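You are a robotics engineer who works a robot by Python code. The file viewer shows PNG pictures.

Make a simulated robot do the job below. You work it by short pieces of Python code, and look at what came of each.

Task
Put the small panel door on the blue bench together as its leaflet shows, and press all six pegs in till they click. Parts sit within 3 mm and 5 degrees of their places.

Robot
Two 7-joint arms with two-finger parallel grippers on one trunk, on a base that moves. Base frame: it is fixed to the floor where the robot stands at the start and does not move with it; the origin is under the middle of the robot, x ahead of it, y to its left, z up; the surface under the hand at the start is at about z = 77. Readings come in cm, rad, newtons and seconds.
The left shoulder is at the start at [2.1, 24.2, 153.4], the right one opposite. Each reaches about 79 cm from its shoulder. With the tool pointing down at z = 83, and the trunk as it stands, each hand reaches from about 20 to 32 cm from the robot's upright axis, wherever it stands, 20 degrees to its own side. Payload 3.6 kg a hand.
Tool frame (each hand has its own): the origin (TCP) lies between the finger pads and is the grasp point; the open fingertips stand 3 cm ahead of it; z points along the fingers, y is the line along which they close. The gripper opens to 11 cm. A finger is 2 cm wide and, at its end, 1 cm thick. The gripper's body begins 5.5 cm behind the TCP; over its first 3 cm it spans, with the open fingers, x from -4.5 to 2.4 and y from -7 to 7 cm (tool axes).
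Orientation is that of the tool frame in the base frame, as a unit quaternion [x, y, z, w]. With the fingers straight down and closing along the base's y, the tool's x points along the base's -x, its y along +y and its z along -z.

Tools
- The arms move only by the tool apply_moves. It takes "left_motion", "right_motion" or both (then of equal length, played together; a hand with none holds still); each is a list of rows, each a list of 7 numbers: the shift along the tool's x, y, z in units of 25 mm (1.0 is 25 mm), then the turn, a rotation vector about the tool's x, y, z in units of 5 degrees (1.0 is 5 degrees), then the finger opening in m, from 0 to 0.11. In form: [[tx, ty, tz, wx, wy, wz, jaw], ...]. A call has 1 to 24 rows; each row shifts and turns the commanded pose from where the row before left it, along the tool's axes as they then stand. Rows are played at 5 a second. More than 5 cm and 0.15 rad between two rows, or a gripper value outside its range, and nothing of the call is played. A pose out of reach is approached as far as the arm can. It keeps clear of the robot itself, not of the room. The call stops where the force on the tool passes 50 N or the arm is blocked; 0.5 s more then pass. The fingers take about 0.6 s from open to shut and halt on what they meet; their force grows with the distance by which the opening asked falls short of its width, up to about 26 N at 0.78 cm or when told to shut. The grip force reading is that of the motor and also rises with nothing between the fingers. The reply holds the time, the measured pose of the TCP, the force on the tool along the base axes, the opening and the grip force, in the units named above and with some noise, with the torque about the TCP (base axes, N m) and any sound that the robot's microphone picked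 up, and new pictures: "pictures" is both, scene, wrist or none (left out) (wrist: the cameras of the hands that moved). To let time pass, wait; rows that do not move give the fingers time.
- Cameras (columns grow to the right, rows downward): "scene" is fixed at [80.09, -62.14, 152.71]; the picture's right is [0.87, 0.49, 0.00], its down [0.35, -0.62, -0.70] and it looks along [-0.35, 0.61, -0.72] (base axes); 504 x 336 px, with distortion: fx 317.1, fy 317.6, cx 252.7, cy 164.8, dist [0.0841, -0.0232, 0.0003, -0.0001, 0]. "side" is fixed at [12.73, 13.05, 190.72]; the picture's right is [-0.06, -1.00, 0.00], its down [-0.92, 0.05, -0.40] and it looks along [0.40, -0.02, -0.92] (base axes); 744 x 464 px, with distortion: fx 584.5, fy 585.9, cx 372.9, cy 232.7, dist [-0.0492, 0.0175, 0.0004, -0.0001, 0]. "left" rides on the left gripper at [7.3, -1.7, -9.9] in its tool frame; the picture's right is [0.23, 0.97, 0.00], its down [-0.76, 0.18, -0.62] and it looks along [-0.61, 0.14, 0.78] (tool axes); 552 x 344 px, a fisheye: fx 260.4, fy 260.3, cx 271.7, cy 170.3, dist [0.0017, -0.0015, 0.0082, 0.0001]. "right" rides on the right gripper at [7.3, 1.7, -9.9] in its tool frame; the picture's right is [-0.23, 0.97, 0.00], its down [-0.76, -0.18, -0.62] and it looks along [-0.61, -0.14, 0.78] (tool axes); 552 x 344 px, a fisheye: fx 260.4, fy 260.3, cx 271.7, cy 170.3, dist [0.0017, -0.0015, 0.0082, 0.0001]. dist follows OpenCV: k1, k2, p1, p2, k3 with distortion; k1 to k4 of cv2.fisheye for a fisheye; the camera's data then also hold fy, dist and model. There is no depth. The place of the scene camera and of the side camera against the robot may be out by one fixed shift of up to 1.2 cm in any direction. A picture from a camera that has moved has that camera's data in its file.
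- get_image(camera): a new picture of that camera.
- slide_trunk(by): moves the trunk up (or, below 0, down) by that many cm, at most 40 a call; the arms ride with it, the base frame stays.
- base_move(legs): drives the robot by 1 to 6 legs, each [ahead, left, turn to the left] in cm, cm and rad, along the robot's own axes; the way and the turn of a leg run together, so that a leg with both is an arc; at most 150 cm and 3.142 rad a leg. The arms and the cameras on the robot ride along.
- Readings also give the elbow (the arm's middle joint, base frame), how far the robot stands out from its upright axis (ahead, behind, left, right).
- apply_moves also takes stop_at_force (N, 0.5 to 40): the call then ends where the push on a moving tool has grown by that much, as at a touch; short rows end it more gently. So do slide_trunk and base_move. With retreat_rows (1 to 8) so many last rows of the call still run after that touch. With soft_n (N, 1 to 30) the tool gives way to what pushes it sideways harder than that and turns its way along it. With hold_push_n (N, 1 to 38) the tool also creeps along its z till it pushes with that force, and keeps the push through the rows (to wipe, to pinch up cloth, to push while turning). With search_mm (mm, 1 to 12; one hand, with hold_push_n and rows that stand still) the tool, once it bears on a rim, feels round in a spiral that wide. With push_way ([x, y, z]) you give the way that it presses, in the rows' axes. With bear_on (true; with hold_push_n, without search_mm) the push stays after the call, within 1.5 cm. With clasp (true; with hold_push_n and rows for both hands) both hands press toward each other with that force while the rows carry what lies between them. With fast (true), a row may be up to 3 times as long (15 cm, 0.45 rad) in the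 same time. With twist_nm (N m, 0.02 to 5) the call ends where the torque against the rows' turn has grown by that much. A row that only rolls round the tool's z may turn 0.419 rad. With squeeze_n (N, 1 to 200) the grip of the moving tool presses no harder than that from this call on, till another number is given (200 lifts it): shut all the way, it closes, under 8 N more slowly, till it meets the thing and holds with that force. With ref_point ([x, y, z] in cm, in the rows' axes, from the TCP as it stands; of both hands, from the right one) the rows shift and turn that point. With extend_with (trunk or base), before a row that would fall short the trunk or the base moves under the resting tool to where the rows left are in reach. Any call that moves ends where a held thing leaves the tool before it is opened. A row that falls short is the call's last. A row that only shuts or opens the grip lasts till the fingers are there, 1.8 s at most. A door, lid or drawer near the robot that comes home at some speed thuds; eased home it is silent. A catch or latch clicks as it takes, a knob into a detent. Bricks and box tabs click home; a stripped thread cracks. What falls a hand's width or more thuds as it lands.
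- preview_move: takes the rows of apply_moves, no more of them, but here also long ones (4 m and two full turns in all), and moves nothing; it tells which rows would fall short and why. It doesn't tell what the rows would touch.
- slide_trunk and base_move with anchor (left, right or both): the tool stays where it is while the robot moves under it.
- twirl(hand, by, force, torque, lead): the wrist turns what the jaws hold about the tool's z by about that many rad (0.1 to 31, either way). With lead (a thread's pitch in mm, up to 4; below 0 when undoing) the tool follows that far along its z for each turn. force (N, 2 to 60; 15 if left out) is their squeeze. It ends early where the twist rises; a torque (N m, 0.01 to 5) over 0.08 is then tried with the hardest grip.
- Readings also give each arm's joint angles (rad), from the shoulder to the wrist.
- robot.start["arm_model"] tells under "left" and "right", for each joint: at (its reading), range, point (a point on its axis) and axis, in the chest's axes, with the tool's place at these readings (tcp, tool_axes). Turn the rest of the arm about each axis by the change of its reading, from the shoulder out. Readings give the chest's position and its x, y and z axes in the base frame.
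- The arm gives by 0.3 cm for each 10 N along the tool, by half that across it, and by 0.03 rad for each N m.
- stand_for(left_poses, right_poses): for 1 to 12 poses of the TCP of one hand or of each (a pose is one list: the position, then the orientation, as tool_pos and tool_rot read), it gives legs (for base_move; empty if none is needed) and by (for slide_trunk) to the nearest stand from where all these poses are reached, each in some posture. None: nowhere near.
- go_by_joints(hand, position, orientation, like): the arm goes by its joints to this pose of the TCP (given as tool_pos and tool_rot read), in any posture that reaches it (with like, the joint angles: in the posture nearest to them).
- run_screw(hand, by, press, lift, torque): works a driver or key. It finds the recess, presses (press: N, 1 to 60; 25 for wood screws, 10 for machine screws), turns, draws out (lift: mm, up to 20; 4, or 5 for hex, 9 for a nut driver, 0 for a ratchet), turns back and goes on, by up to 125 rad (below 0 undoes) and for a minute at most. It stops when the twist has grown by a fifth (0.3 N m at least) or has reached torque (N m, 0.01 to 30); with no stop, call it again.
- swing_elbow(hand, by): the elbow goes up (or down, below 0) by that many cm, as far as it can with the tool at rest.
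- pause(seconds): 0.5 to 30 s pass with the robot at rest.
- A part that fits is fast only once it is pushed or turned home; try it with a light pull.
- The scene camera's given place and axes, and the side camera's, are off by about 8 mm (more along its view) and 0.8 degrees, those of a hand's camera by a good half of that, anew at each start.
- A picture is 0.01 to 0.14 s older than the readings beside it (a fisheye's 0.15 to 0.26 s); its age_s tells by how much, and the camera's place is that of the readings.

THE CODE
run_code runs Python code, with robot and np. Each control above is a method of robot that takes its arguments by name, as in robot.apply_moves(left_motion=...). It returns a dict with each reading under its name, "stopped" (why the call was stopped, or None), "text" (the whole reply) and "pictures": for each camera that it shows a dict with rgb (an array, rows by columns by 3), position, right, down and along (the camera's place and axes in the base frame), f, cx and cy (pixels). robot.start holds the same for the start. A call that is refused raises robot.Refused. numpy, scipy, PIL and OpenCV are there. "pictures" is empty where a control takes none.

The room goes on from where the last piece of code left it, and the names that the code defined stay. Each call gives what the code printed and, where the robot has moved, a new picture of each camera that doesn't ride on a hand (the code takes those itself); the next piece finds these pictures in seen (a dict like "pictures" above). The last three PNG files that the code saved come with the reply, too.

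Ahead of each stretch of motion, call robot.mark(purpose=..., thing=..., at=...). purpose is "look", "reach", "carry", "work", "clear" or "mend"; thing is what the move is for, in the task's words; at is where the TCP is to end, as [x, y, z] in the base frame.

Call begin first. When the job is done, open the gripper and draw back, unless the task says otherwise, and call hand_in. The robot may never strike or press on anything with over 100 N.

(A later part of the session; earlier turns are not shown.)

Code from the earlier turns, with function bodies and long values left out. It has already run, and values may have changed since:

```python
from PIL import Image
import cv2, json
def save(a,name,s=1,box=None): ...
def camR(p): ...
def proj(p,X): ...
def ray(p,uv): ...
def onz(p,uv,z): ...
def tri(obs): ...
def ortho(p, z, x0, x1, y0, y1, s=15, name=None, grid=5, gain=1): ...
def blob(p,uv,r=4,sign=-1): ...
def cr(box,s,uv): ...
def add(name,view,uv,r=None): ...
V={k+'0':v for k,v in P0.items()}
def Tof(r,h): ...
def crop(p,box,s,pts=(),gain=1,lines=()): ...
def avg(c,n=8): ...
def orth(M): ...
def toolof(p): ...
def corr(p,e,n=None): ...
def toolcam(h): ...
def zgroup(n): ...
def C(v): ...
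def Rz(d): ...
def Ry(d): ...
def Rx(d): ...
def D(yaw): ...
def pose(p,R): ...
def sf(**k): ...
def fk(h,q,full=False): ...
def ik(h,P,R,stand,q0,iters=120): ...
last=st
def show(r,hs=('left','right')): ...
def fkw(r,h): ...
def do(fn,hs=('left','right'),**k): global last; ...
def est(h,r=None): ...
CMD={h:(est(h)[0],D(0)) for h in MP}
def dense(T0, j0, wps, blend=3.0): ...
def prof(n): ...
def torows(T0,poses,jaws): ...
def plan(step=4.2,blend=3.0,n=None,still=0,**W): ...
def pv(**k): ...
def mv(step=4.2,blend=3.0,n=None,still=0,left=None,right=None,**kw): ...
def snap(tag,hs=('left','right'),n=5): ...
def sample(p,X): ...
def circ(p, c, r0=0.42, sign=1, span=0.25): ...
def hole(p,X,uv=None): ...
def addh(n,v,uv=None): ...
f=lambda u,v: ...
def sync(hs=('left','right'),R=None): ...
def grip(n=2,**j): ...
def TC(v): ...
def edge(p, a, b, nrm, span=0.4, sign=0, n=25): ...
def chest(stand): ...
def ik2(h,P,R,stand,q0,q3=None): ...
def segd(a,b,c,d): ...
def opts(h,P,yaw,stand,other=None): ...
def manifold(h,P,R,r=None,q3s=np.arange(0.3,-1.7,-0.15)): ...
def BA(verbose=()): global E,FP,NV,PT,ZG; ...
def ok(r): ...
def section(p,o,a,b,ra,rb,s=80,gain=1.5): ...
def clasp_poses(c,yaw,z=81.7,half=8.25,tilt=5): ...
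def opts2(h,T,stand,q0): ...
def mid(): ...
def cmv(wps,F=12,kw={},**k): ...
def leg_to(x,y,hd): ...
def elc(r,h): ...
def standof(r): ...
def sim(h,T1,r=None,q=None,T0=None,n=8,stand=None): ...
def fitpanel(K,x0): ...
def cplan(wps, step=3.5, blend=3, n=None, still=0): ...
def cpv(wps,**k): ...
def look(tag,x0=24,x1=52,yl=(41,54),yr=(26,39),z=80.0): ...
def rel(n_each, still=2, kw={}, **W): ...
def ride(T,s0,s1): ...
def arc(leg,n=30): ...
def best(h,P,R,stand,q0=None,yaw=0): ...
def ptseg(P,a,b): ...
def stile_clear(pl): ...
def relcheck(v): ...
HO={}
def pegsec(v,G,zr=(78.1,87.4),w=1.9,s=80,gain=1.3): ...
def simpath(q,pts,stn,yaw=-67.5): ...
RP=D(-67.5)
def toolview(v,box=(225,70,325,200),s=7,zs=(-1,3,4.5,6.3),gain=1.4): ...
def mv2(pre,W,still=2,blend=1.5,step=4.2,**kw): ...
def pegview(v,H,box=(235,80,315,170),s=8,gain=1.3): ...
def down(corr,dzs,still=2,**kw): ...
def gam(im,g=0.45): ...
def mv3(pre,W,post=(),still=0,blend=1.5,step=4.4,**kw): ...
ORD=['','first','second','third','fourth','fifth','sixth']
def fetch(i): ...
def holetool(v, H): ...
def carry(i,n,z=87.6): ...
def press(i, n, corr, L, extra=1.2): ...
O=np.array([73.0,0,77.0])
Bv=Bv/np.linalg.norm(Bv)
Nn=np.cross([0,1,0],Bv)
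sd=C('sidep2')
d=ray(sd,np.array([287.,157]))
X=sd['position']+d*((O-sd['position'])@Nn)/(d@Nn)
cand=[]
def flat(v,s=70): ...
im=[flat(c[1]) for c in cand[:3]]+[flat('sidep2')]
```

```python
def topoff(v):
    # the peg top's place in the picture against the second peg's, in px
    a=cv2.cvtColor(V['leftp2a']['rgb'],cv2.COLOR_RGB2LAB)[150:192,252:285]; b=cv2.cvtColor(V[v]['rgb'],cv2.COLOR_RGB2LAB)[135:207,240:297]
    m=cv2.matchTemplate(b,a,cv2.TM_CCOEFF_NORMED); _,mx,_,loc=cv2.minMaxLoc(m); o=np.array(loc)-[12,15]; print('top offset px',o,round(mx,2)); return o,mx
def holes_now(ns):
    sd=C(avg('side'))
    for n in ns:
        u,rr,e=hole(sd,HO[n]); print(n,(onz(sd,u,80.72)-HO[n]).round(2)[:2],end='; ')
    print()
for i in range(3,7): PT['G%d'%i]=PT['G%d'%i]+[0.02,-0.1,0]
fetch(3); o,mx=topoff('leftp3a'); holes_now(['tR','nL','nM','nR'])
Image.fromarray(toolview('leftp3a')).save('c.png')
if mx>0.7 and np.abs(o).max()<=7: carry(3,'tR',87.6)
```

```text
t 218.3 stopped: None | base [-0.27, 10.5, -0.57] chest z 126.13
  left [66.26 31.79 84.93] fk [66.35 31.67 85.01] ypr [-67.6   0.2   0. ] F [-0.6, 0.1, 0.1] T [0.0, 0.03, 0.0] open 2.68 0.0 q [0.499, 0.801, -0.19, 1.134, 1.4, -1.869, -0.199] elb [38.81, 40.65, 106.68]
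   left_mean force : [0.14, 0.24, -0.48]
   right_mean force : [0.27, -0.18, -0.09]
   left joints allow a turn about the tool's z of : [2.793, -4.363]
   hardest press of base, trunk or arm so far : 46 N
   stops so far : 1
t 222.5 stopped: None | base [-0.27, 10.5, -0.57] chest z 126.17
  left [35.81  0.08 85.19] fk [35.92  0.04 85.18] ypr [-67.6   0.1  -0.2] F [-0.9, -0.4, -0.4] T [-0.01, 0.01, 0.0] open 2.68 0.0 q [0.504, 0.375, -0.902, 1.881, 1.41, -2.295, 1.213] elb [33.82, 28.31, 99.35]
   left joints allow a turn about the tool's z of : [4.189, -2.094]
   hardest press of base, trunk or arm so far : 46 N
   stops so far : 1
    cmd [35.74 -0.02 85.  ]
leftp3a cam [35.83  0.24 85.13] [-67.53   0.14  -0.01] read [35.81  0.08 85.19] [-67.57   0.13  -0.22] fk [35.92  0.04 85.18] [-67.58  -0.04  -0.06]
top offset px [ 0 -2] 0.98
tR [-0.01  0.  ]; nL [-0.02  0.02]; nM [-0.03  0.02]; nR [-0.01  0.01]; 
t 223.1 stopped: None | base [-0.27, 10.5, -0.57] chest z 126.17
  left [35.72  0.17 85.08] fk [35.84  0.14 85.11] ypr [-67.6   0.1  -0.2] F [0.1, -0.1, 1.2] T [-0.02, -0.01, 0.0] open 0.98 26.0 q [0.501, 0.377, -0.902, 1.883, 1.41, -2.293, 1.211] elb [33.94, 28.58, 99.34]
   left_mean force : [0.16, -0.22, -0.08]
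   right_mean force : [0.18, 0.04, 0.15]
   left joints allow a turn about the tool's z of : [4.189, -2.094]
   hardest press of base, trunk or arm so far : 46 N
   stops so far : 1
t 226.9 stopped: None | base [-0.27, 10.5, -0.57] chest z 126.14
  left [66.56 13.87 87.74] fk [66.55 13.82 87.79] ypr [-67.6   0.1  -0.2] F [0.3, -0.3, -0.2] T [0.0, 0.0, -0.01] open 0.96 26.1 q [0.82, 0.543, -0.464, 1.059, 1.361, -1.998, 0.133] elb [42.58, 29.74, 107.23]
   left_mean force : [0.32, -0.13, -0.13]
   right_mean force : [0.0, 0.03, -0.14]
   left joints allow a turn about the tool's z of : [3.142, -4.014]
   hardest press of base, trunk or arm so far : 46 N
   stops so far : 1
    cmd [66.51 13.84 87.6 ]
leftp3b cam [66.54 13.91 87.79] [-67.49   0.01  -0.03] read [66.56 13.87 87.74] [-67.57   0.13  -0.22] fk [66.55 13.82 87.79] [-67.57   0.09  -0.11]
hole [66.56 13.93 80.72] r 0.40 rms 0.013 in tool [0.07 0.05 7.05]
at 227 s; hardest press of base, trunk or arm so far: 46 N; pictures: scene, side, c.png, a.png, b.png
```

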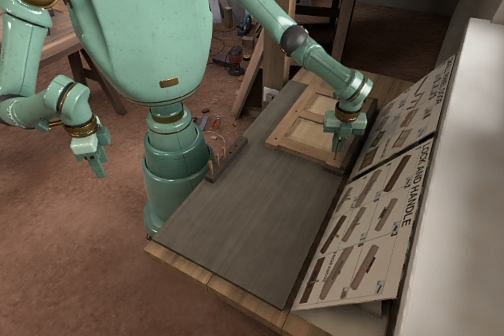

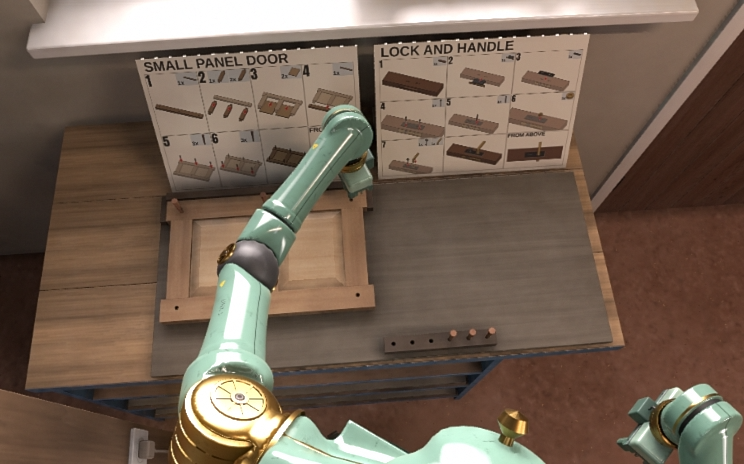

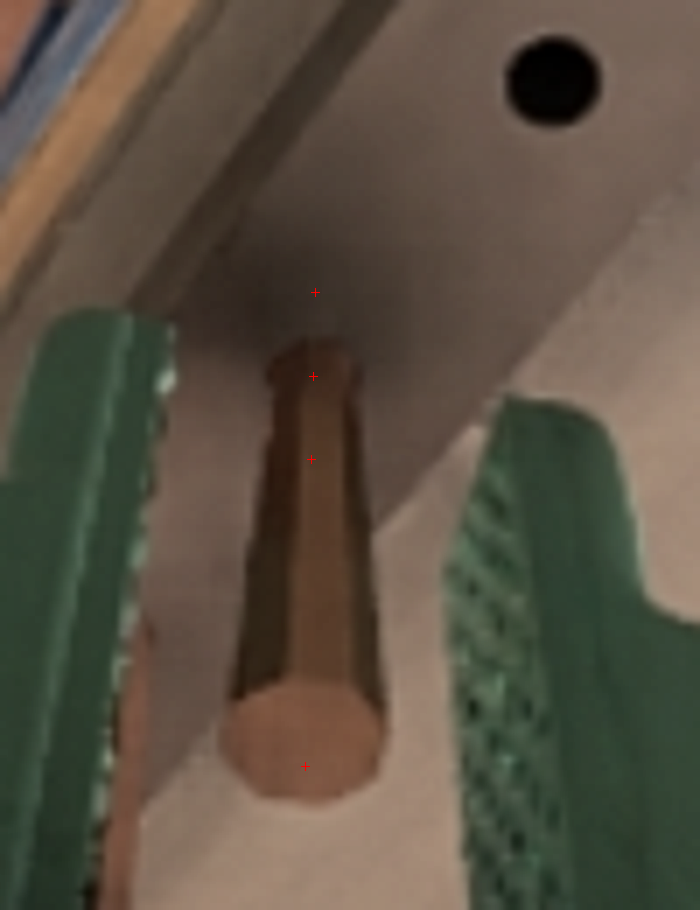

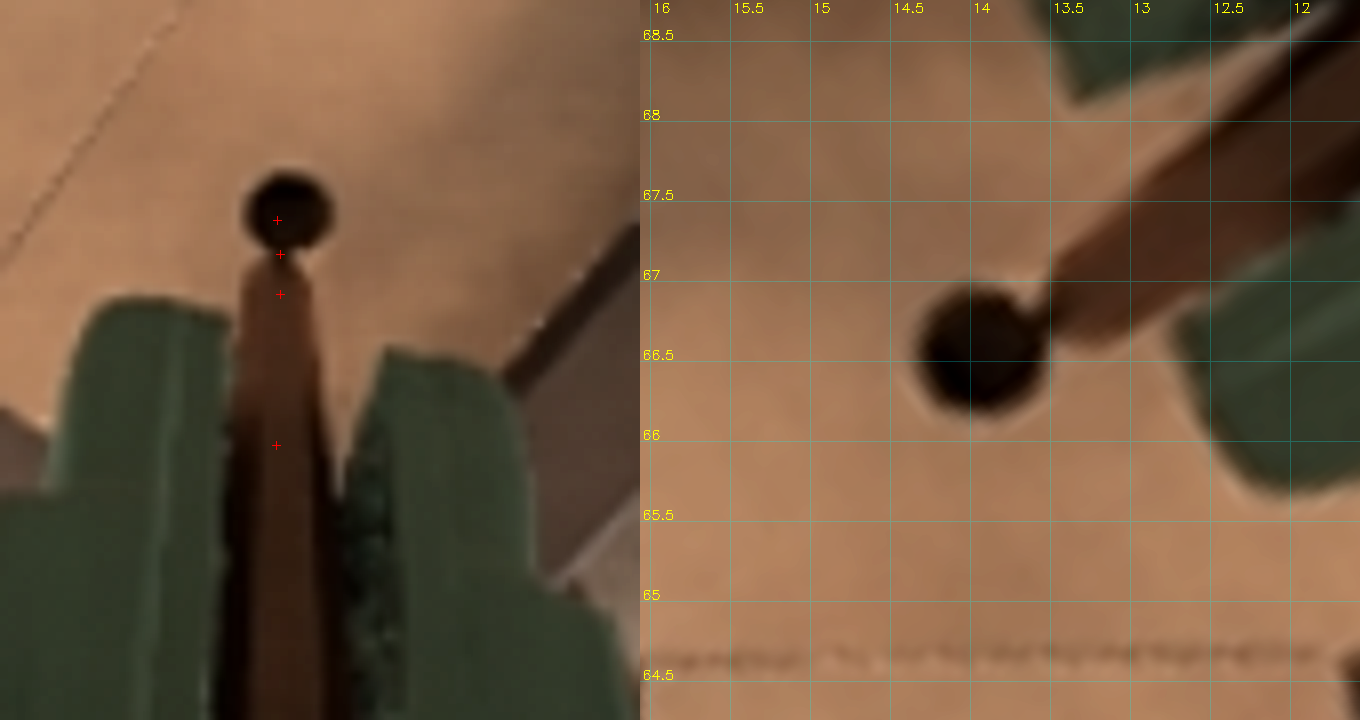

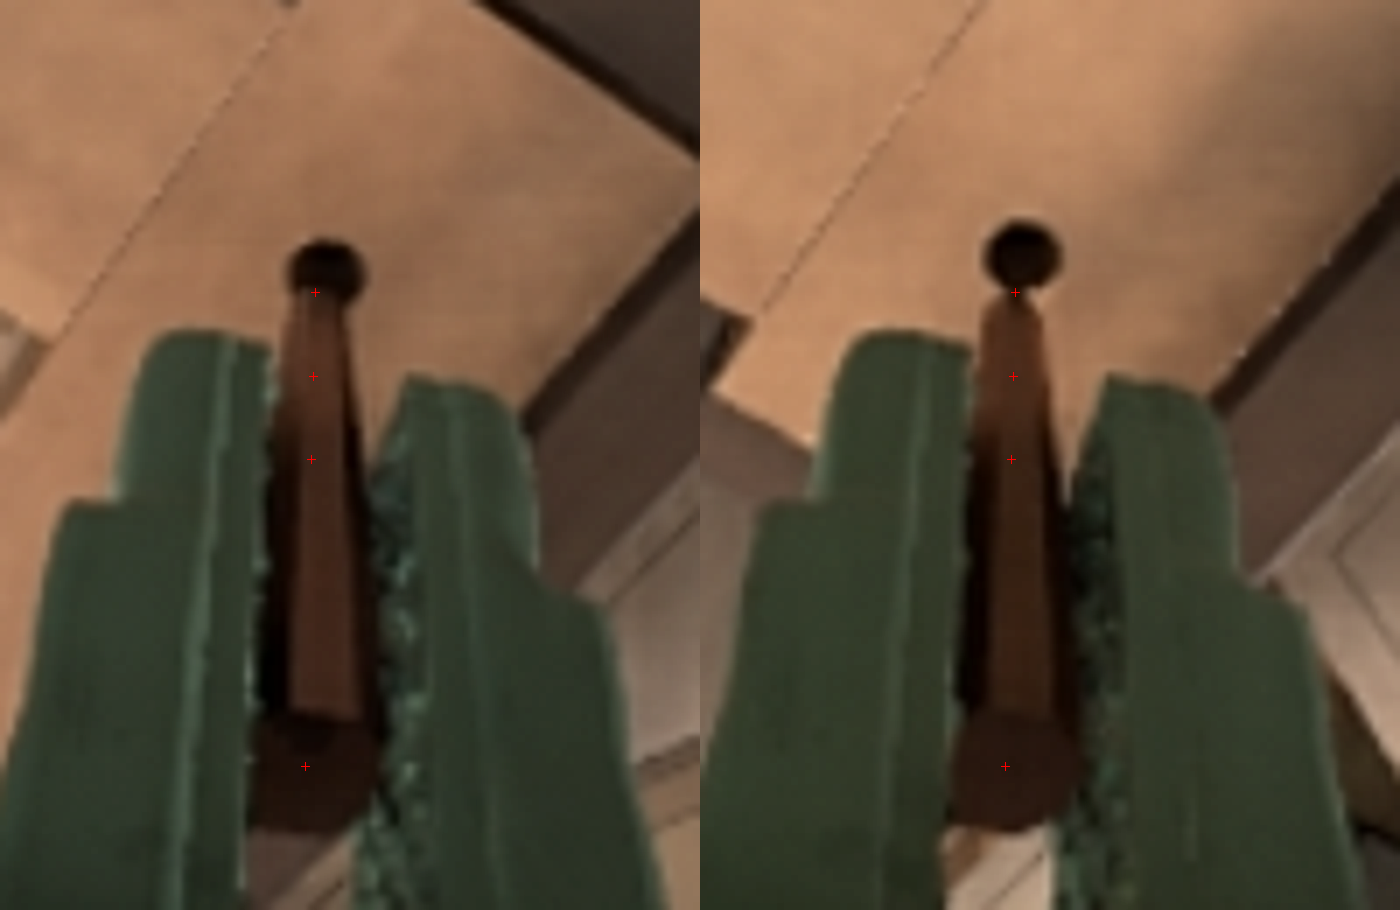

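```python
print(press(3,'tR',(0.0,0.19),6.12))
```

```text
t 228.4 stopped: None | base [-0.27, 10.5, -0.57] chest z 126.15
  left [66.47 14.09 86.29] fk [66.57 14.01 86.39] ypr [-67.7   0.   -0.2] F [-1.2, 0.3, 3.8] T [0.04, 0.06, -0.02] open 0.96 26.0 q [0.813, 0.534, -0.469, 1.018, 1.326, -1.937, 0.084] elb [42.22, 29.53, 106.8]
   left joints allow a turn about the tool's z of : [2.967, -3.84]
   hardest press of base, trunk or arm so far : 46 N
   stops so far : 1
depth 0.50
t 230.7 stopped: None | base [-0.27, 10.5, -0.57] chest z 126.27
  left [66.7  13.96 84.84] fk [66.55 13.81 85.01] ypr [-67.7  -0.3  -0.1] F [-1.7, -1.2, 17.1] T [-0.07, 0.02, -0.02] open 0.97 26.0 q [0.819, 0.513, -0.48, 0.951, 1.279, -1.859, 0.021] elb [42.04, 28.83, 106.81]
   left joints allow a turn about the tool's z of : [2.967, -3.84]
   heard : snap
   hardest press of base, trunk or arm so far : 46 N
   stops so far : 1
leftp3c cam [66.53 13.98 84.84] [-67.6   -0.29   0.1 ] read [66.7  13.96 84.84] [-67.67  -0.32  -0.06] fk [66.55 13.81 85.01] [-67.72  -0.35   0.03]
t 231.8 stopped: None | base [-0.27, 10.5, -0.57] chest z 126.18
  left [66.65 14.07 85.07] fk [66.61 14.01 85.12] ypr [-67.6  -0.1  -0.2] F [-0.8, -1.4, -5.2] T [-0.1, 0.09, -0.02] open 0.95 26.2 q [0.812, 0.522, -0.475, 0.974, 1.297, -1.885, 0.042] elb [42.09, 29.29, 107.11]
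   left_mean force : [-1.55, -1.55, -5.26]
   right_mean force : [0.18, 0.47, 0.27]
   left joints allow a turn about the tool's z of : [2.967, -3.84]
   hardest press of base, trunk or arm so far : 46 N
   stops so far : 1
leftp3d cam [66.48 14.29 84.95] [-67.62   0.08  -0.37] read [66.65 14.07 85.07] [-67.57  -0.13  -0.19] fk [66.61 14.01 85.12] [-67.55  -0.09  -0.36]
snap
at 232 s; hardest press of base, trunk or arm so far: 46 N; pictures: scene, side, b.png
```

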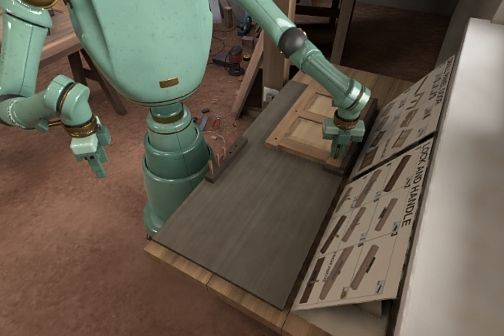

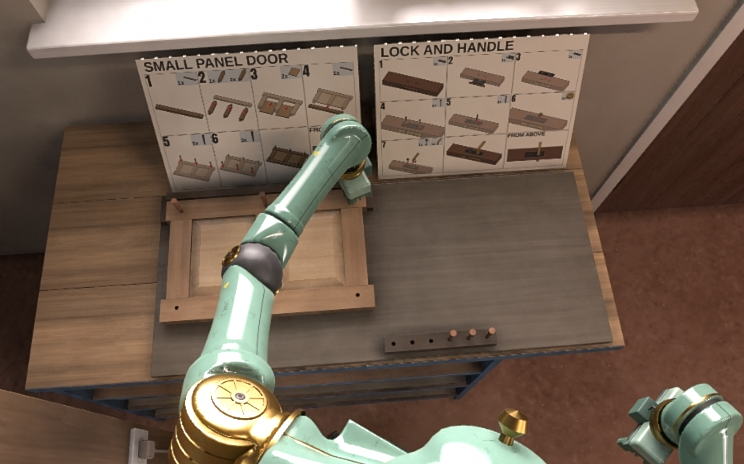

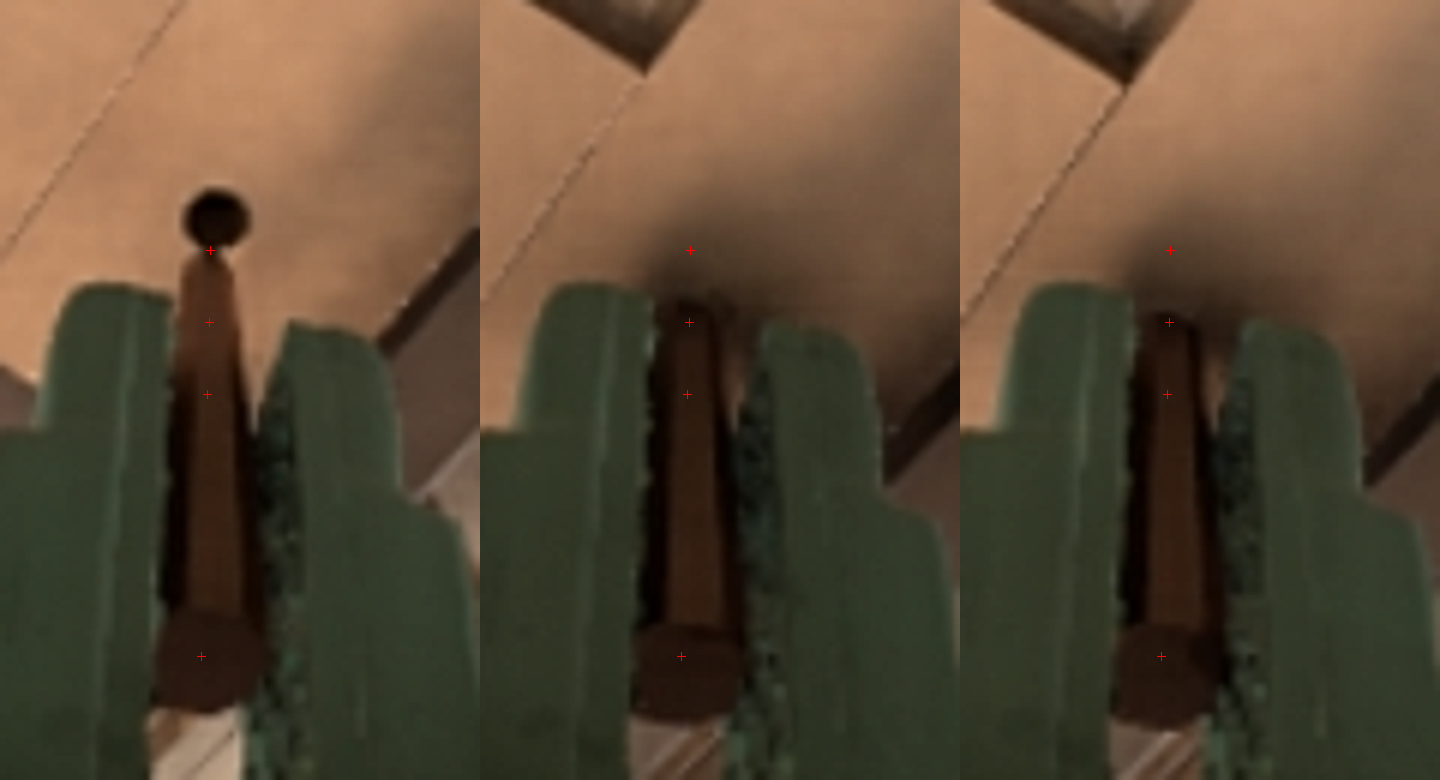

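```python
fetch(4); o,mx=topoff('leftp4a'); holes_now(['nL','nM','nR'])
Image.fromarray(toolview('leftp4a')).save('c.png')
_=simpath(np.array(last['left_joint angles']),[(35.7,-3.6,85),(35.7,-3.6,88.7),(45.2,49,88),(45.2,49,84.5),(45.2,49,90),(35.7,-7.2,90),(45.4,31.2,88),(35.7,-10.7,87),(45.7,13.5,88)],standof(last))
Image.fromarray(crop(avg('side'),(140,170,420,370),5)).save('b.png')
```

```text
t 233.0 stopped: None | base [-0.27, 10.5, -0.57] chest z 126.19
  left [66.66 14.1  85.07] fk [66.62 14.11 85.09] ypr [-67.6  -0.1  -0.1] F [-0.3, 0.3, -0.1] T [0.01, 0.03, 0.01] open 2.68 0.0 q [0.812, 0.522, -0.476, 0.972, 1.293, -1.883, 0.04] elb [42.09, 29.29, 107.11]
   left_mean force : [-0.18, -0.47, -1.06]
   right_mean force : [-0.21, 0.01, 0.29]
   left joints allow a turn about the tool's z of : [2.967, -3.84]
   hardest press of base, trunk or arm so far : 46 N
   stops so far : 1
t 236.7 stopped: None | base [-0.27, 10.5, -0.57] chest z 126.15
  left [35.88 -3.6  84.9 ] fk [35.86 -3.67 85.05] ypr [-67.6   0.1  -0.1] F [0.7, -1.0, -0.6] T [0.02, 0.03, 0.0] open 2.68 0.0 q [0.569, 0.278, -0.932, 1.758, 1.388, -2.276, 1.201] elb [33.84, 24.96, 99.73]
   left joints allow a turn about the tool's z of : [4.189, -2.094]
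   hardest press of base, trunk or arm so far : 46 N
   stops so far : 1
    cmd [35.78 -3.6  85.  ]
leftp4a cam [35.78 -3.52 84.95] [-67.65   0.15  -0.25] read [35.88 -3.6  84.9 ] [-67.57   0.1   -0.06] fk [35.86 -3.67 85.05] [-67.62   0.01  -0.2 ]
top offset px [-1 -1] 0.97
nL [-0.03  0.02]; nM [-0.06  0.01]; nR [-0.02  0.01]; 
(35.7, -3.6, 88.7) [ 0.63  0.3  -0.94  1.84  1.57 -2.42  1.37] el [ 35.  25. 101.] max y at [ 34.  25. 100.] min z 100 err 0.00 margin 0.50 q4max 1.84 q6min -2.42
(45.2, 49, 88) [-1.07  0.97  0.77  1.89  1.61 -1.46 -0.31] el [ 20.  58. 118.] max y at [ 20.  58. 118.] min z 101 err 0.01 margin 0.64 q4max 2.28 q6min -2.41
(45.2, 49, 84.5) [-0.98  0.98  0.62  1.81  1.53 -1.37 -0.35] el [ 21.  58. 116.] max y at [ 20.  58. 117.] min z 116 err 0.00 margin 0.65 q4max 1.89 q6min -1.45
(45.2, 49, 90) [-1.11  0.96  0.85  1.93  1.66 -1.52 -0.28] el [ 19.  58. 118.] max y at [ 19.  58. 118.] min z 116 err 0.00 margin 0.62 q4max 1.93 q6min -1.52
(35.7, -7.2, 90) [-1.13  2.55  0.9   1.9   1.74 -1.04  1.33] el [ 47.  27. 134.] max y at [ 21.  58. 119.] min z 119 err 22.58 margin 0.68 q4max 2.31 q6min -1.51
(45.4, 31.2, 88) [-0.84  2.16 -0.16  2.13  1.23 -0.48  0.64] el [ 44.  42. 134.] max y at [ 44.  42. 134.] min z 132 err 19.16 margin 1.92 q4max 2.20 q6min -1.01
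(35.7, -10.7, 87) [-1.13  2.55  0.89  1.82  1.71 -0.98  1.33] el [ 47.  27. 134.] max y at [ 45.  40. 133.] min z 131 err 28.79 margin 1.91 q4max 2.17 q6min -0.98
(45.7, 13.5, 88) [-1.13  2.55  0.36  2.    1.54 -0.62  0.89] el [ 48.  28. 133.] max y at [ 48.  28. 133.] min z 133 err 26.43 margin 2.20 q4max 2.00 q6min -0.97
at 237 s; hardest press of base, trunk or arm so far: 46 N; pictures: scene, side, c.png, b.png
```

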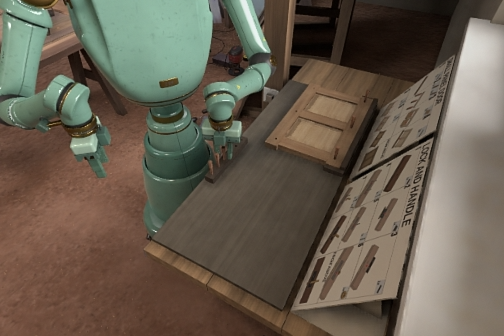

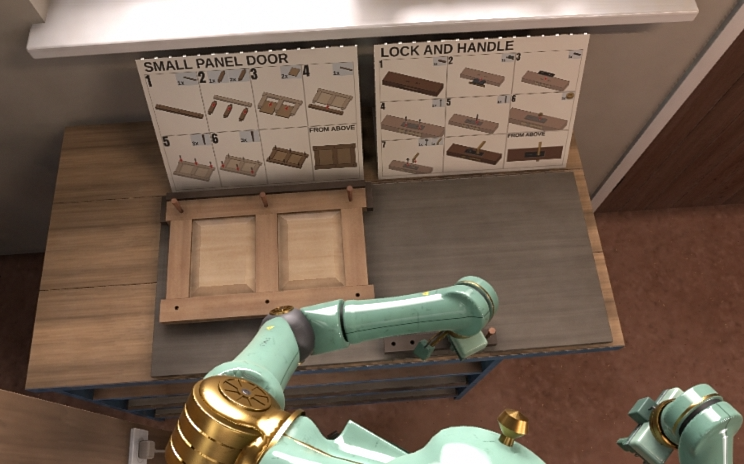

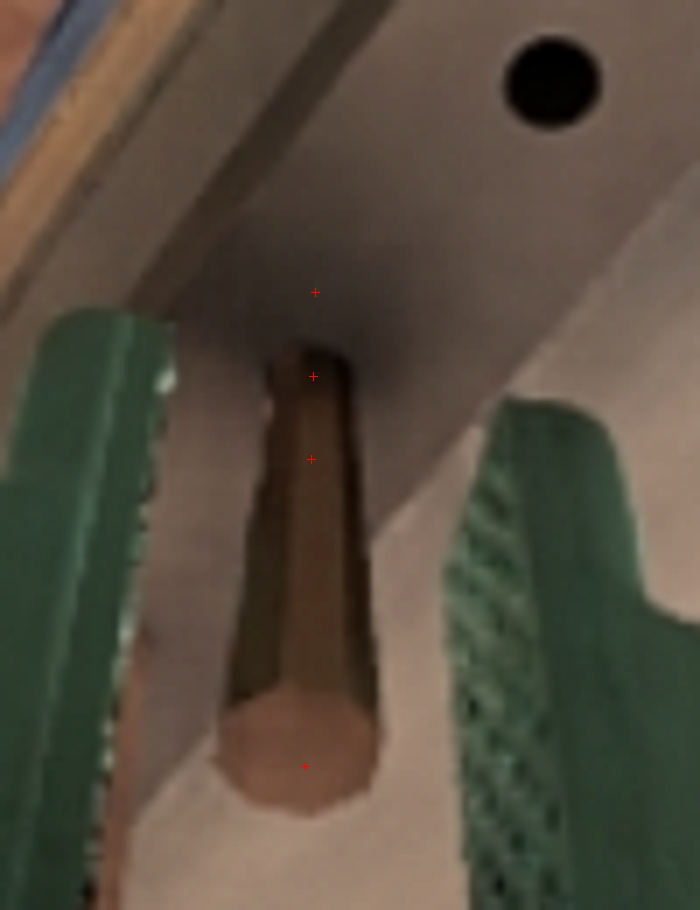

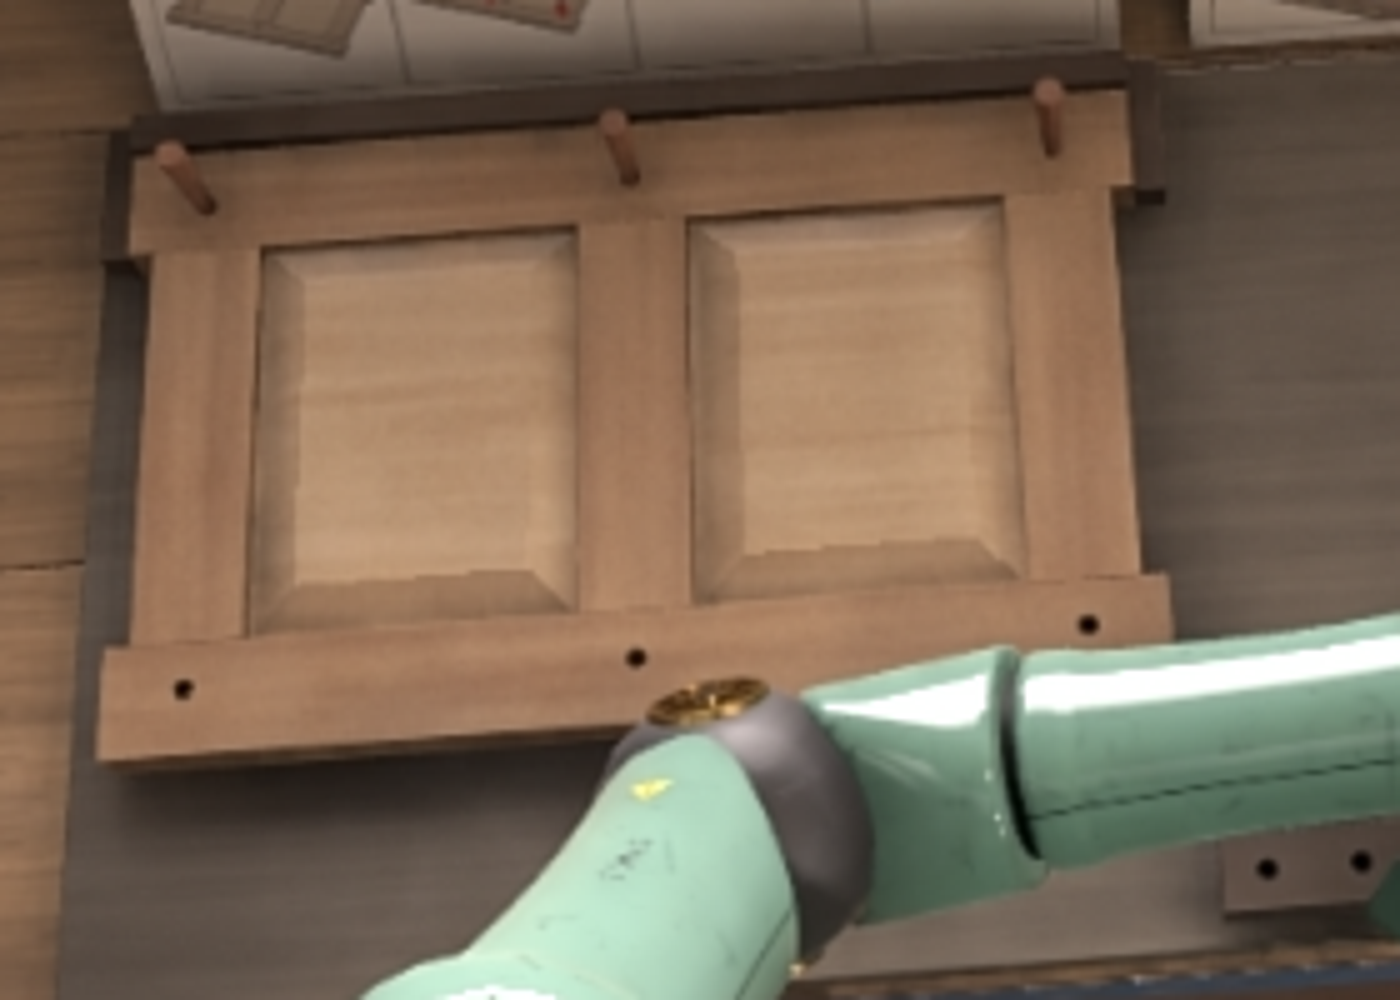

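```python
q0=np.array(last['left_joint angles']); s0=standof(last)
for via in ([(52,20,88.5),(53,36,88.5)],[(57,18,88.5),(57,38,88.5)]):
    print('via',via)
    _=simpath(q0,[(35.7,-3.6,85),(35.7,-3.6,88.7),*via,(45.2,49,88)],s0)
for s1 in [(-5,2,-24),(-4,-1,-24),(-7,3,-27)]:
    q=q0.copy()
    for s in np.linspace(0,1,9)[1:]:
        stn=tuple(np.array(s0)+s*(np.array([*s1,126.15])-s0)); q,e,(sh,el,wr),ec=ik2('left',(35.78,-3.6,85),RP,stn,q)
    print('stand',s1,q.round(2),el.round(0))
    _=simpath(q,[(35.7,-3.6,85),(35.7,-3.6,88.7),(45.2,49,88),(45.2,49,90),(35.7,-7.2,90),(35.7,-7.2,85),(35.7,-7.2,88.7),(45.4,31.2,88),(45.4,31.2,90),(35.7,-10.7,90),(35.7,-10.7,85),(45.7,13.5,88)],stn)
for q3 in (-0.8,-0.7):
    q,e,(sh,el,wr),ec=ik2('left',(35.78,-3.6,85),RP,s0,q0,q3); print('elbow',q.round(2),el.round(1))
    _=simpath(q,[(35.7,-3.6,85),(35.7,-3.6,88.7),(45.2,49,88)],s0)
```

```text
via [(52, 20, 88.5), (53, 36, 88.5)]
(35.7, -3.6, 88.7) [ 0.63  0.3  -0.94  1.84  1.57 -2.42  1.37] el [ 35.  25. 101.] max y at [ 34.  25. 100.] min z 100 err 0.00 margin 0.50 q4max 1.84 q6min -2.42
(52, 20, 88.5) [ 0.31  0.88 -0.39  1.87  1.59 -2.06  0.57] el [ 36.  44. 106.] max y at [ 36.  44. 106.] min z 101 err 0.00 margin 0.59 q4max 1.97 q6min -2.41
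(53, 36, 88.5) [-0.31  1.14  0.14  1.83  1.63 -1.7   0.09] el [ 31.  53. 113.] max y at [ 31.  53. 113.] min z 107 err 0.00 margin 1.03 q4max 1.89 q6min -2.03
(45.2, 49, 88) [-0.84  0.82  0.76  1.89  1.59 -1.72 -0.3 ] el [ 18.  56. 112.] max y at [ 18.  56. 112.] min z 112 err 0.00 margin 0.57 q4max 1.90 q6min -1.72
via [(57, 18, 88.5), (57, 38, 88.5)]
(35.7, -3.6, 88.7) [ 0.63  0.3  -0.94  1.84  1.57 -2.42  1.37] el [ 35.  25. 101.] max y at [ 34.  25. 100.] min z 100 err 0.00 margin 0.50 q4max 1.84 q6min -2.42
(57, 18, 88.5) [ 0.48  0.77 -0.42  1.64  1.57 -2.1   0.46] el [ 38.  40. 106.] max y at [ 38.  40. 106.] min z 101 err 0.00 margin 0.59 q4max 1.88 q6min -2.41
(57, 38, 88.5) [-0.14  1.11  0.09  1.64  1.65 -1.75 -0.04] el [ 32.  52. 112.] max y at [ 32.  52. 112.] min z 106 err 0.00 margin 0.99 q4max 1.70 q6min -2.08
(45.2, 49, 88) [-0.82  0.8   0.76  1.89  1.59 -1.74 -0.3 ] el [ 18.  56. 112.] max y at [ 18.  56. 112.] min z 112 err 0.00 margin 0.56 q4max 1.89 q6min -1.74
stand (-5, 2, -24) [ 0.58  0.37 -0.89  1.76  1.4  -2.22  0.95] [ 28.  24. 100.]
(35.7, -3.6, 88.7) [ 0.64  0.39 -0.9   1.84  1.58 -2.36  1.11] el [ 29.  24. 102.] max y at [ 29.  24. 102.] min z 101 err 0.00 margin 0.59 q4max 1.84 q6min -2.36
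(45.2, 49, 88) [-0.64  1.26  0.39  1.46  1.77 -1.42 -0.59] el [ 18.  51. 118.] max y at [ 19.  51. 118.] min z 102 err 0.01 margin 0.74 q4max 2.07 q6min -2.33
(45.2, 49, 90) [-0.7   1.25  0.51  1.5   1.8  -1.5  -0.56] el [ 18.  51. 118.] max y at [ 18.  51. 118.] min z 118 err 0.00 margin 1.05 q4max 1.50 q6min -1.50
(35.7, -7.2, 90) [-1.13  2.55  0.85  1.88  1.76 -1.    1.06] el [ 40.  26. 134.] max y at [ 18.  51. 119.] min z 119 err 19.06 margin 1.06 q4max 2.09 q6min -1.49
(35.7, -7.2, 85) [-1.13  2.55  0.77  1.85  1.62 -0.88  1.1 ] el [ 40.  26. 133.] max y at [ 40.  26. 133.] min z 133 err 24.01 margin 2.20 q4max 1.88 q6min -0.99
(35.7, -7.2, 88.7) [-1.13  2.55  0.83  1.87  1.72 -0.97  1.07] el [ 40.  26. 134.] max y at [ 40.  26. 133.] min z 133 err 23.69 margin 2.20 q4max 1.87 q6min -0.97
(45.4, 31.2, 88) [-0.93  2.05  0.08  1.81  1.82 -0.65 -0.11] el [ 33.  42. 131.] max y at [ 33.  42. 131.] min z 131 err 16.90 margin 1.77 q4max 1.99 q6min -0.93
(45.4, 31.2, 90) [-0.82  2.04  0.02  1.85  1.85 -0.71 -0.11] el [ 33.  42. 132.] max y at [ 33.  42. 132.] min z 131 err 0.00 margin 1.78 q4max 1.85 q6min -0.71
(35.7, -10.7, 90) [-1.13  2.55  0.9   1.82  1.8  -1.02  1.07] el [ 40.  26. 134.] max y at [ 34.  40. 133.] min z 133 err 22.87 margin 1.87 q4max 2.01 q6min -1.02
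(35.7, -10.7, 85) [-1.13  2.55  0.82  1.8   1.67 -0.91  1.11] el [ 40.  26. 133.] max y at [ 40.  26. 133.] min z 133 err 27.48 margin 2.20 q4max 1.82 q6min -1.01
(45.7, 13.5, 88) [-1.13  2.55  0.32  1.8   1.87 -0.58  0.32] el [ 40.  27. 133.] max y at [ 40.  27. 133.] min z 133 err 25.14 margin 2.20 q4max 1.83 q6min -0.89
stand (-4, -1, -24) [ 0.52  0.45 -0.87  1.87  1.42 -2.22  0.96] [ 28.  24. 100.]
(35.7, -3.6, 88.7) [ 0.59  0.48 -0.89  1.95  1.59 -2.35  1.12] el [ 30.  24. 102.] max y at [ 30.  24. 102.] min z 101 err 0.00 margin 0.66 q4max 1.95 q6min -2.35
(45.2, 49, 88) [-0.71  1.23  0.48  1.4   1.79 -1.42 -0.69] el [ 18.  48. 118.] max y at [ 18.  48. 118.] min z 103 err 0.01 margin 0.81 q4max 2.13 q6min -2.30
(45.2, 49, 90) [-0.77  1.22  0.6   1.44  1.81 -1.5  -0.66] el [ 18.  48. 118.] max y at [ 18.  48. 118.] min z 118 err 0.00 margin 1.00 q4max 1.44 q6min -1.50
(35.7, -7.2, 90) [-1.13  2.55  0.81  1.96  1.69 -0.98  1.1 ] el [ 41.  23. 133.] max y at [ 17.  49. 118.] min z 118 err 16.00 margin 0.98 q4max 2.14 q6min -1.50
(35.7, -7.2, 85) [-1.13  2.55  0.73  1.92  1.55 -0.87  1.15] el [ 41.  23. 133.] max y at [ 41.  23. 133.] min z 133 err 21.27 margin 2.20 q4max 1.96 q6min -0.97
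(35.7, -7.2, 88.7) [-1.13  2.55  0.79  1.95  1.66 -0.95  1.11] el [ 41.  23. 133.] max y at [ 41.  23. 133.] min z 133 err 20.94 margin 2.20 q4max 1.95 q6min -0.95
(45.4, 31.2, 88) [-0.83  2.01 -0.06  1.81  1.83 -0.62 -0.21] el [ 33.  40. 132.] max y at [ 33.  40. 132.] min z 132 err 13.95 margin 1.77 q4max 2.05 q6min -0.91
(45.4, 31.2, 90) [-0.7   2.01 -0.14  1.85  1.87 -0.66 -0.22] el [ 32.  40. 133.] max y at [ 32.  40. 133.] min z 132 err 0.00 margin 1.77 q4max 1.85 q6min -0.66
(35.7, -10.7, 90) [-1.13  2.55  0.86  1.9   1.74 -1.01  1.11] el [ 41.  23. 134.] max y at [ 34.  38. 134.] min z 133 err 19.75 margin 1.88 q4max 2.07 q6min -1.01
(35.7, -10.7, 85) [-1.13  2.55  0.79  1.87  1.6  -0.9   1.15] el [ 41.  23. 133.] max y at [ 41.  23. 133.] min z 133 err 24.64 margin 2.20 q4max 1.90 q6min -1.00
(45.7, 13.5, 88) [-1.12  2.47  0.28  1.87  1.77 -0.57  0.35] el [ 40.  26. 132.] max y at [ 40.  26. 132.] min z 132 err 22.29 margin 2.13 q4max 1.90 q6min -0.88
stand (-7, 3, -27) [ 0.59  0.39 -0.85  1.72  1.41 -2.19  0.92] [ 27.  24. 101.]
(35.7, -3.6, 88.7) [ 0.65  0.42 -0.86  1.81  1.57 -2.33  1.07] el [ 29.  24. 102.] max y at [ 29.  24. 102.] min z 101 err 0.00 margin 0.62 q4max 1.81 q6min -2.33
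(45.2, 49, 88) [-0.65  1.23  0.44  1.42  1.77 -1.45 -0.59] el [ 18.  51. 117.] max y at [ 18.  51. 118.] min z 103 err 0.01 margin 0.77 q4max 2.04 q6min -2.30
(45.2, 49, 90) [-0.71  1.22  0.56  1.47  1.8  -1.52 -0.55] el [ 18.  51. 118.] max y at [ 18.  51. 118.] min z 117 err 0.00 margin 1.02 q4max 1.47 q6min -1.52
(35.7, -7.2, 90) [-1.13  2.55  0.82  1.83  1.8  -0.97  0.99] el [ 39.  24. 133.] max y at [ 18.  51. 118.] min z 118 err 17.51 margin 1.02 q4max 2.06 q6min -1.51
(35.7, -7.2, 85) [-1.13  2.55  0.75  1.79  1.68 -0.85  1.02] el [ 39.  25. 133.] max y at [ 39.  25. 133.] min z 133 err 22.60 margin 2.20 q4max 1.82 q6min -0.96
(35.7, -7.2, 88.7) [-1.13  2.55  0.8   1.82  1.77 -0.94  1.  ] el [ 39.  24. 133.] max y at [ 39.  25. 133.] min z 133 err 22.28 margin 2.20 q4max 1.82 q6min -0.94
(45.4, 31.2, 88) [-0.91  1.99  0.08  1.77  1.85 -0.7  -0.13] el [ 32.  42. 131.] max y at [ 32.  42. 131.] min z 131 err 15.40 margin 1.72 q4max 1.95 q6min -0.90
(45.4, 31.2, 90) [-0.79  1.97  0.02  1.81  1.87 -0.76 -0.13] el [ 32.  43. 132.] max y at [ 32.  43. 132.] min z 131 err 0.00 margin 1.72 q4max 1.81 q6min -0.76
(35.7, -10.7, 90) [-1.13  2.55  0.87  1.76  1.85 -1.    1.  ] el [ 39.  24. 134.] max y at [ 33.  40. 132.] min z 132 err 21.36 margin 1.81 q4max 1.97 q6min -1.00
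(35.7, -10.7, 85) [-1.13  2.55  0.79  1.74  1.73 -0.88  1.03] el [ 39.  24. 133.] max y at [ 39.  24. 133.] min z 133 err 26.09 margin 2.20 q4max 1.76 q6min -0.99
(45.7, 13.5, 88) [-1.13  2.53  0.29  1.76  1.95 -0.56  0.24] el [ 39.  26. 132.] max y at [ 39.  26. 132.] min z 132 err 23.77 margin 2.19 q4max 1.78 q6min -0.86
elbow [ 0.47  0.2  -0.8   1.75  1.33 -2.38  1.15] [30.7 24.3 98.1]
(35.7, -3.6, 88.7) [ 0.53  0.21 -0.8   1.84  1.55 -2.59  1.37] el [32. 24. 99.] max y at [31. 24. 98.] min z 98 err 0.01 margin 0.39 q4max 1.84 q6min -2.59
(45.2, 49, 88) [-0.74  0.74  0.77  1.89  1.59 -1.86 -0.3 ] el [ 17.  55. 110.] max y at [ 17.  55. 110.] min z 99 err 0.01 margin 0.51 q4max 2.28 q6min -2.59
elbow [ 0.41  0.13 -0.7   1.75  1.27 -2.46  1.1 ] [28.2 23.5 97.1]
(35.7, -3.6, 88.7) [ 0.44  0.11 -0.68  1.84  1.52 -2.74  1.35] el [29. 23. 97.] max y at [28. 23. 97.] min z 97 err 0.01 margin 0.28 q4max 1.84 q6min -2.74
(45.2, 49, 88) [-0.44  0.51  0.86  1.89  1.56 -2.26 -0.3 ] el [ 17.  49. 103.] max y at [ 17.  49. 103.] min z 97 err 0.01 margin 0.37 q4max 2.28 q6min -2.78
at 237 s; hardest press of base, trunk or arm so far: 46 N; pictures: none, as the robot has not moved
```

```python
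def simp(q,pts,stn,verbose=True,n=30):
    allr=[]
    for a,b in zip(pts[:-1],pts[1:]):
        rec=[]; a=np.array(a,float); b=np.array(b,float)
        for s in np.linspace(0,1,max(3,int(np.linalg.norm(b[:3]-a[:3])/1.5)))[1:]:
            x=a+s*(b-a); q,e,(sh,el,wr),ec=ik2('left',x[:3],D(x[3]),stn,q); rec.append([*el,e,q[1]+0.03+0.33*q[0],q[3],q[5]])
        rec=np.array(rec); allr.append(rec)
        if verbose: print('  ',b,q.round(2),'el',el.round(0),'maxy',rec[rec[:,1].argmax(),:3].round(0),'minz %.0f err %.2f marg %.2f q4max %.2f q6min %.2f'%(rec[:,2].min(),rec[:,3].max(),rec[:,4].min(),rec[:,5].max(),rec[:,6].min()))
    return q,np.vstack(allr)
y0=-67.5
print('check vs actual [0.347,1.0,0.066,0.895,1.482,-1.791,-0.642]'); simp(np.array([0.295,0.517,-0.749,2.077,1.384,-2.311,1.138]),[(35.6,7.2,84.8,y0),(35.6,7.2,88.7,y0),(66,49.3,87.5,y0)],s0)
print('check vs actual [0.405,0.45,-0.833,1.99,1.407,-2.321,1.194]'); simp(np.array([0.377,0.963,0.038,0.815,1.421,-1.707,-0.714]),[(66,49.3,84.8,y0),(66,49.3,90,y0),(35.7,3.7,90,y0),(35.7,3.7,85,y0)],s0)
for yL in (-22.5,22.5,45):
    print('yaw',yL); simp(q0,[(35.7,-3.6,85,y0),(35.7,-3.6,88.7,y0),(45.2,49,88,yL)],s0)
for zc in (134,140):
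    q=q0.copy()
    for z in np.linspace(126.15,zc,8)[1:]: q,e,(sh,el,wr),ec=ik2('left',(35.78,-3.6,85),RP,(*s0[:3],z),q)
    for yL in (y0,22.5):
        print('zc',zc,yL); simp(q,[(35.7,-3.6,85,y0),(35.7,-3.6,88.7,y0),(45.2,49,88,yL)],(*s0[:3],zc))
```

```text
check vs actual [0.347,1.0,0.066,0.895,1.482,-1.791,-0.642]
   [ 35.6   7.2  88.7 -67.5] [ 0.38  0.55 -0.77  2.16  1.6  -2.47  1.34] el [ 33.  35. 100.] maxy [32. 35. 99.] minz 99 err 0.00 marg 0.67 q4max 2.16 q6min -2.47
   [ 66.   49.3  87.5 -67.5] [ 0.37  0.99  0.07  0.88  1.46 -1.8  -0.65] el [ 38.  46. 111.] maxy [ 31.  50. 109.] minz 100 err 0.00 marg 0.73 q4max 2.18 q6min -2.45
check vs actual [0.405,0.45,-0.833,1.99,1.407,-2.321,1.194]
   [ 66.   49.3  90.  -67.5] [ 0.34  1.03  0.08  0.95  1.54 -1.87 -0.57] el [ 37.  47. 111.] maxy [ 37.  47. 111.] minz 111 err 0.00 marg 1.15 q4max 0.95 q6min -1.87
   [ 35.7   3.7  90.  -67.5] [ 0.54  0.5  -0.88  2.09  1.68 -2.48  1.44] el [ 36.  32. 101.] maxy [ 32.  50. 110.] minz 101 err 0.00 marg 0.71 q4max 2.15 q6min -2.48
   [ 35.7   3.7  85.  -67.5] [ 0.39  0.44 -0.81  1.98  1.4  -2.33  1.18] el [32. 32. 99.] maxy [32. 32. 99.] minz 99 err 0.00 marg 0.60 q4max 2.04 q6min -2.42
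yaw -22.5
   [ 35.7  -3.6  88.7 -67.5] [ 0.63  0.29 -0.94  1.84  1.57 -2.43  1.37] el [ 35.  24. 101.] maxy [ 34.  25. 100.] minz 100 err 0.00 marg 0.51 q4max 1.84 q6min -2.43
   [ 45.2  49.   88.  -22.5] [-1.04  0.95  0.76  1.89  1.61 -1.49  0.48] el [ 20.  58. 117.] maxy [ 20.  58. 117.] minz 101 err 0.01 marg 0.57 q4max 2.28 q6min -2.43
yaw 22.5
   [ 35.7  -3.6  88.7 -67.5] [ 0.63  0.29 -0.94  1.84  1.57 -2.43  1.37] el [ 35.  24. 101.] maxy [ 34.  25. 100.] minz 100 err 0.00 marg 0.51 q4max 1.84 q6min -2.43
   [45.2 49.  88.  22.5] [-1.02  0.94  0.76  1.89  1.61 -1.51  1.26] el [ 19.  58. 117.] maxy [ 19.  58. 117.] minz 101 err 0.01 marg 0.57 q4max 2.28 q6min -2.43
yaw 45
   [ 35.7  -3.6  88.7 -67.5] [ 0.63  0.29 -0.94  1.84  1.57 -2.43  1.37] el [ 35.  24. 101.] maxy [ 34.  25. 100.] minz 100 err 0.00 marg 0.51 q4max 1.84 q6min -2.43
   [45.2 49.  88.  45. ] [-1.02  0.94  0.76  1.89  1.61 -1.51  1.66] el [ 19.  58. 117.] maxy [ 19.  58. 117.] minz 101 err 0.01 marg 0.57 q4max 2.28 q6min -2.43
zc 134 -67.5
   [ 35.7  -3.6  88.7 -67.5] [ 0.51  0.25 -0.94  1.59  1.22 -2.06  1.  ] el [ 32.  25. 107.] maxy [ 32.  25. 107.] minz 107 err 0.00 marg 0.44 q4max 1.59 q6min -2.06
   [ 45.2  49.   88.  -67.5] [-0.44  1.65 -0.68  1.67  1.64 -0.47 -0.37] el [ 35.  54. 134.] maxy [ 33.  55. 129.] minz 107 err 0.00 marg 0.49 q4max 2.03 q6min -2.06
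zc 134 22.5
   [ 35.7  -3.6  88.7 -67.5] [ 0.51  0.25 -0.94  1.59  1.22 -2.06  1.  ] el [ 32.  25. 107.] maxy [ 32.  25. 107.] minz 107 err 0.00 marg 0.44 q4max 1.59 q6min -2.06
   [45.2 49.  88.  22.5] [-1.12  1.32  0.32  1.67  1.54 -0.87  1.22] el [ 28.  57. 129.] maxy [ 28.  57. 129.] minz 107 err 0.01 marg 0.48 q4max 2.03 q6min -2.07
zc 140 -67.5
   [ 35.7  -3.6  88.7 -67.5] [ 0.49  0.21 -0.98  1.36  1.05 -1.78  0.8 ] el [ 30.  24. 113.] maxy [ 30.  24. 113.] minz 113 err 0.00 marg 0.38 q4max 1.36 q6min -1.78
   [ 45.2  49.   88.  -67.5] [-0.24  1.38 -0.76  1.45  1.57 -0.63 -0.42] el [ 32.  55. 132.] maxy [ 32.  55. 132.] minz 113 err 0.00 marg 0.43 q4max 1.81 q6min -1.79
zc 140 22.5
   [ 35.7  -3.6  88.7 -67.5] [ 0.49  0.21 -0.98  1.36  1.05 -1.78  0.8 ] el [ 30.  24. 113.] maxy [ 30.  24. 113.] minz 113 err 0.00 marg 0.38 q4max 1.36 q6min -1.78
   [45.2 49.  88.  22.5] [-0.54  1.25 -0.28  1.45  1.5  -0.82  1.14] el [ 28.  56. 130.] maxy [ 28.  56. 130.] minz 113 err 0.00 marg 0.43 q4max 1.81 q6min -1.80
at 237 s; hardest press of base, trunk or arm so far: 46 N; pictures: none, as the robot has not moved
```

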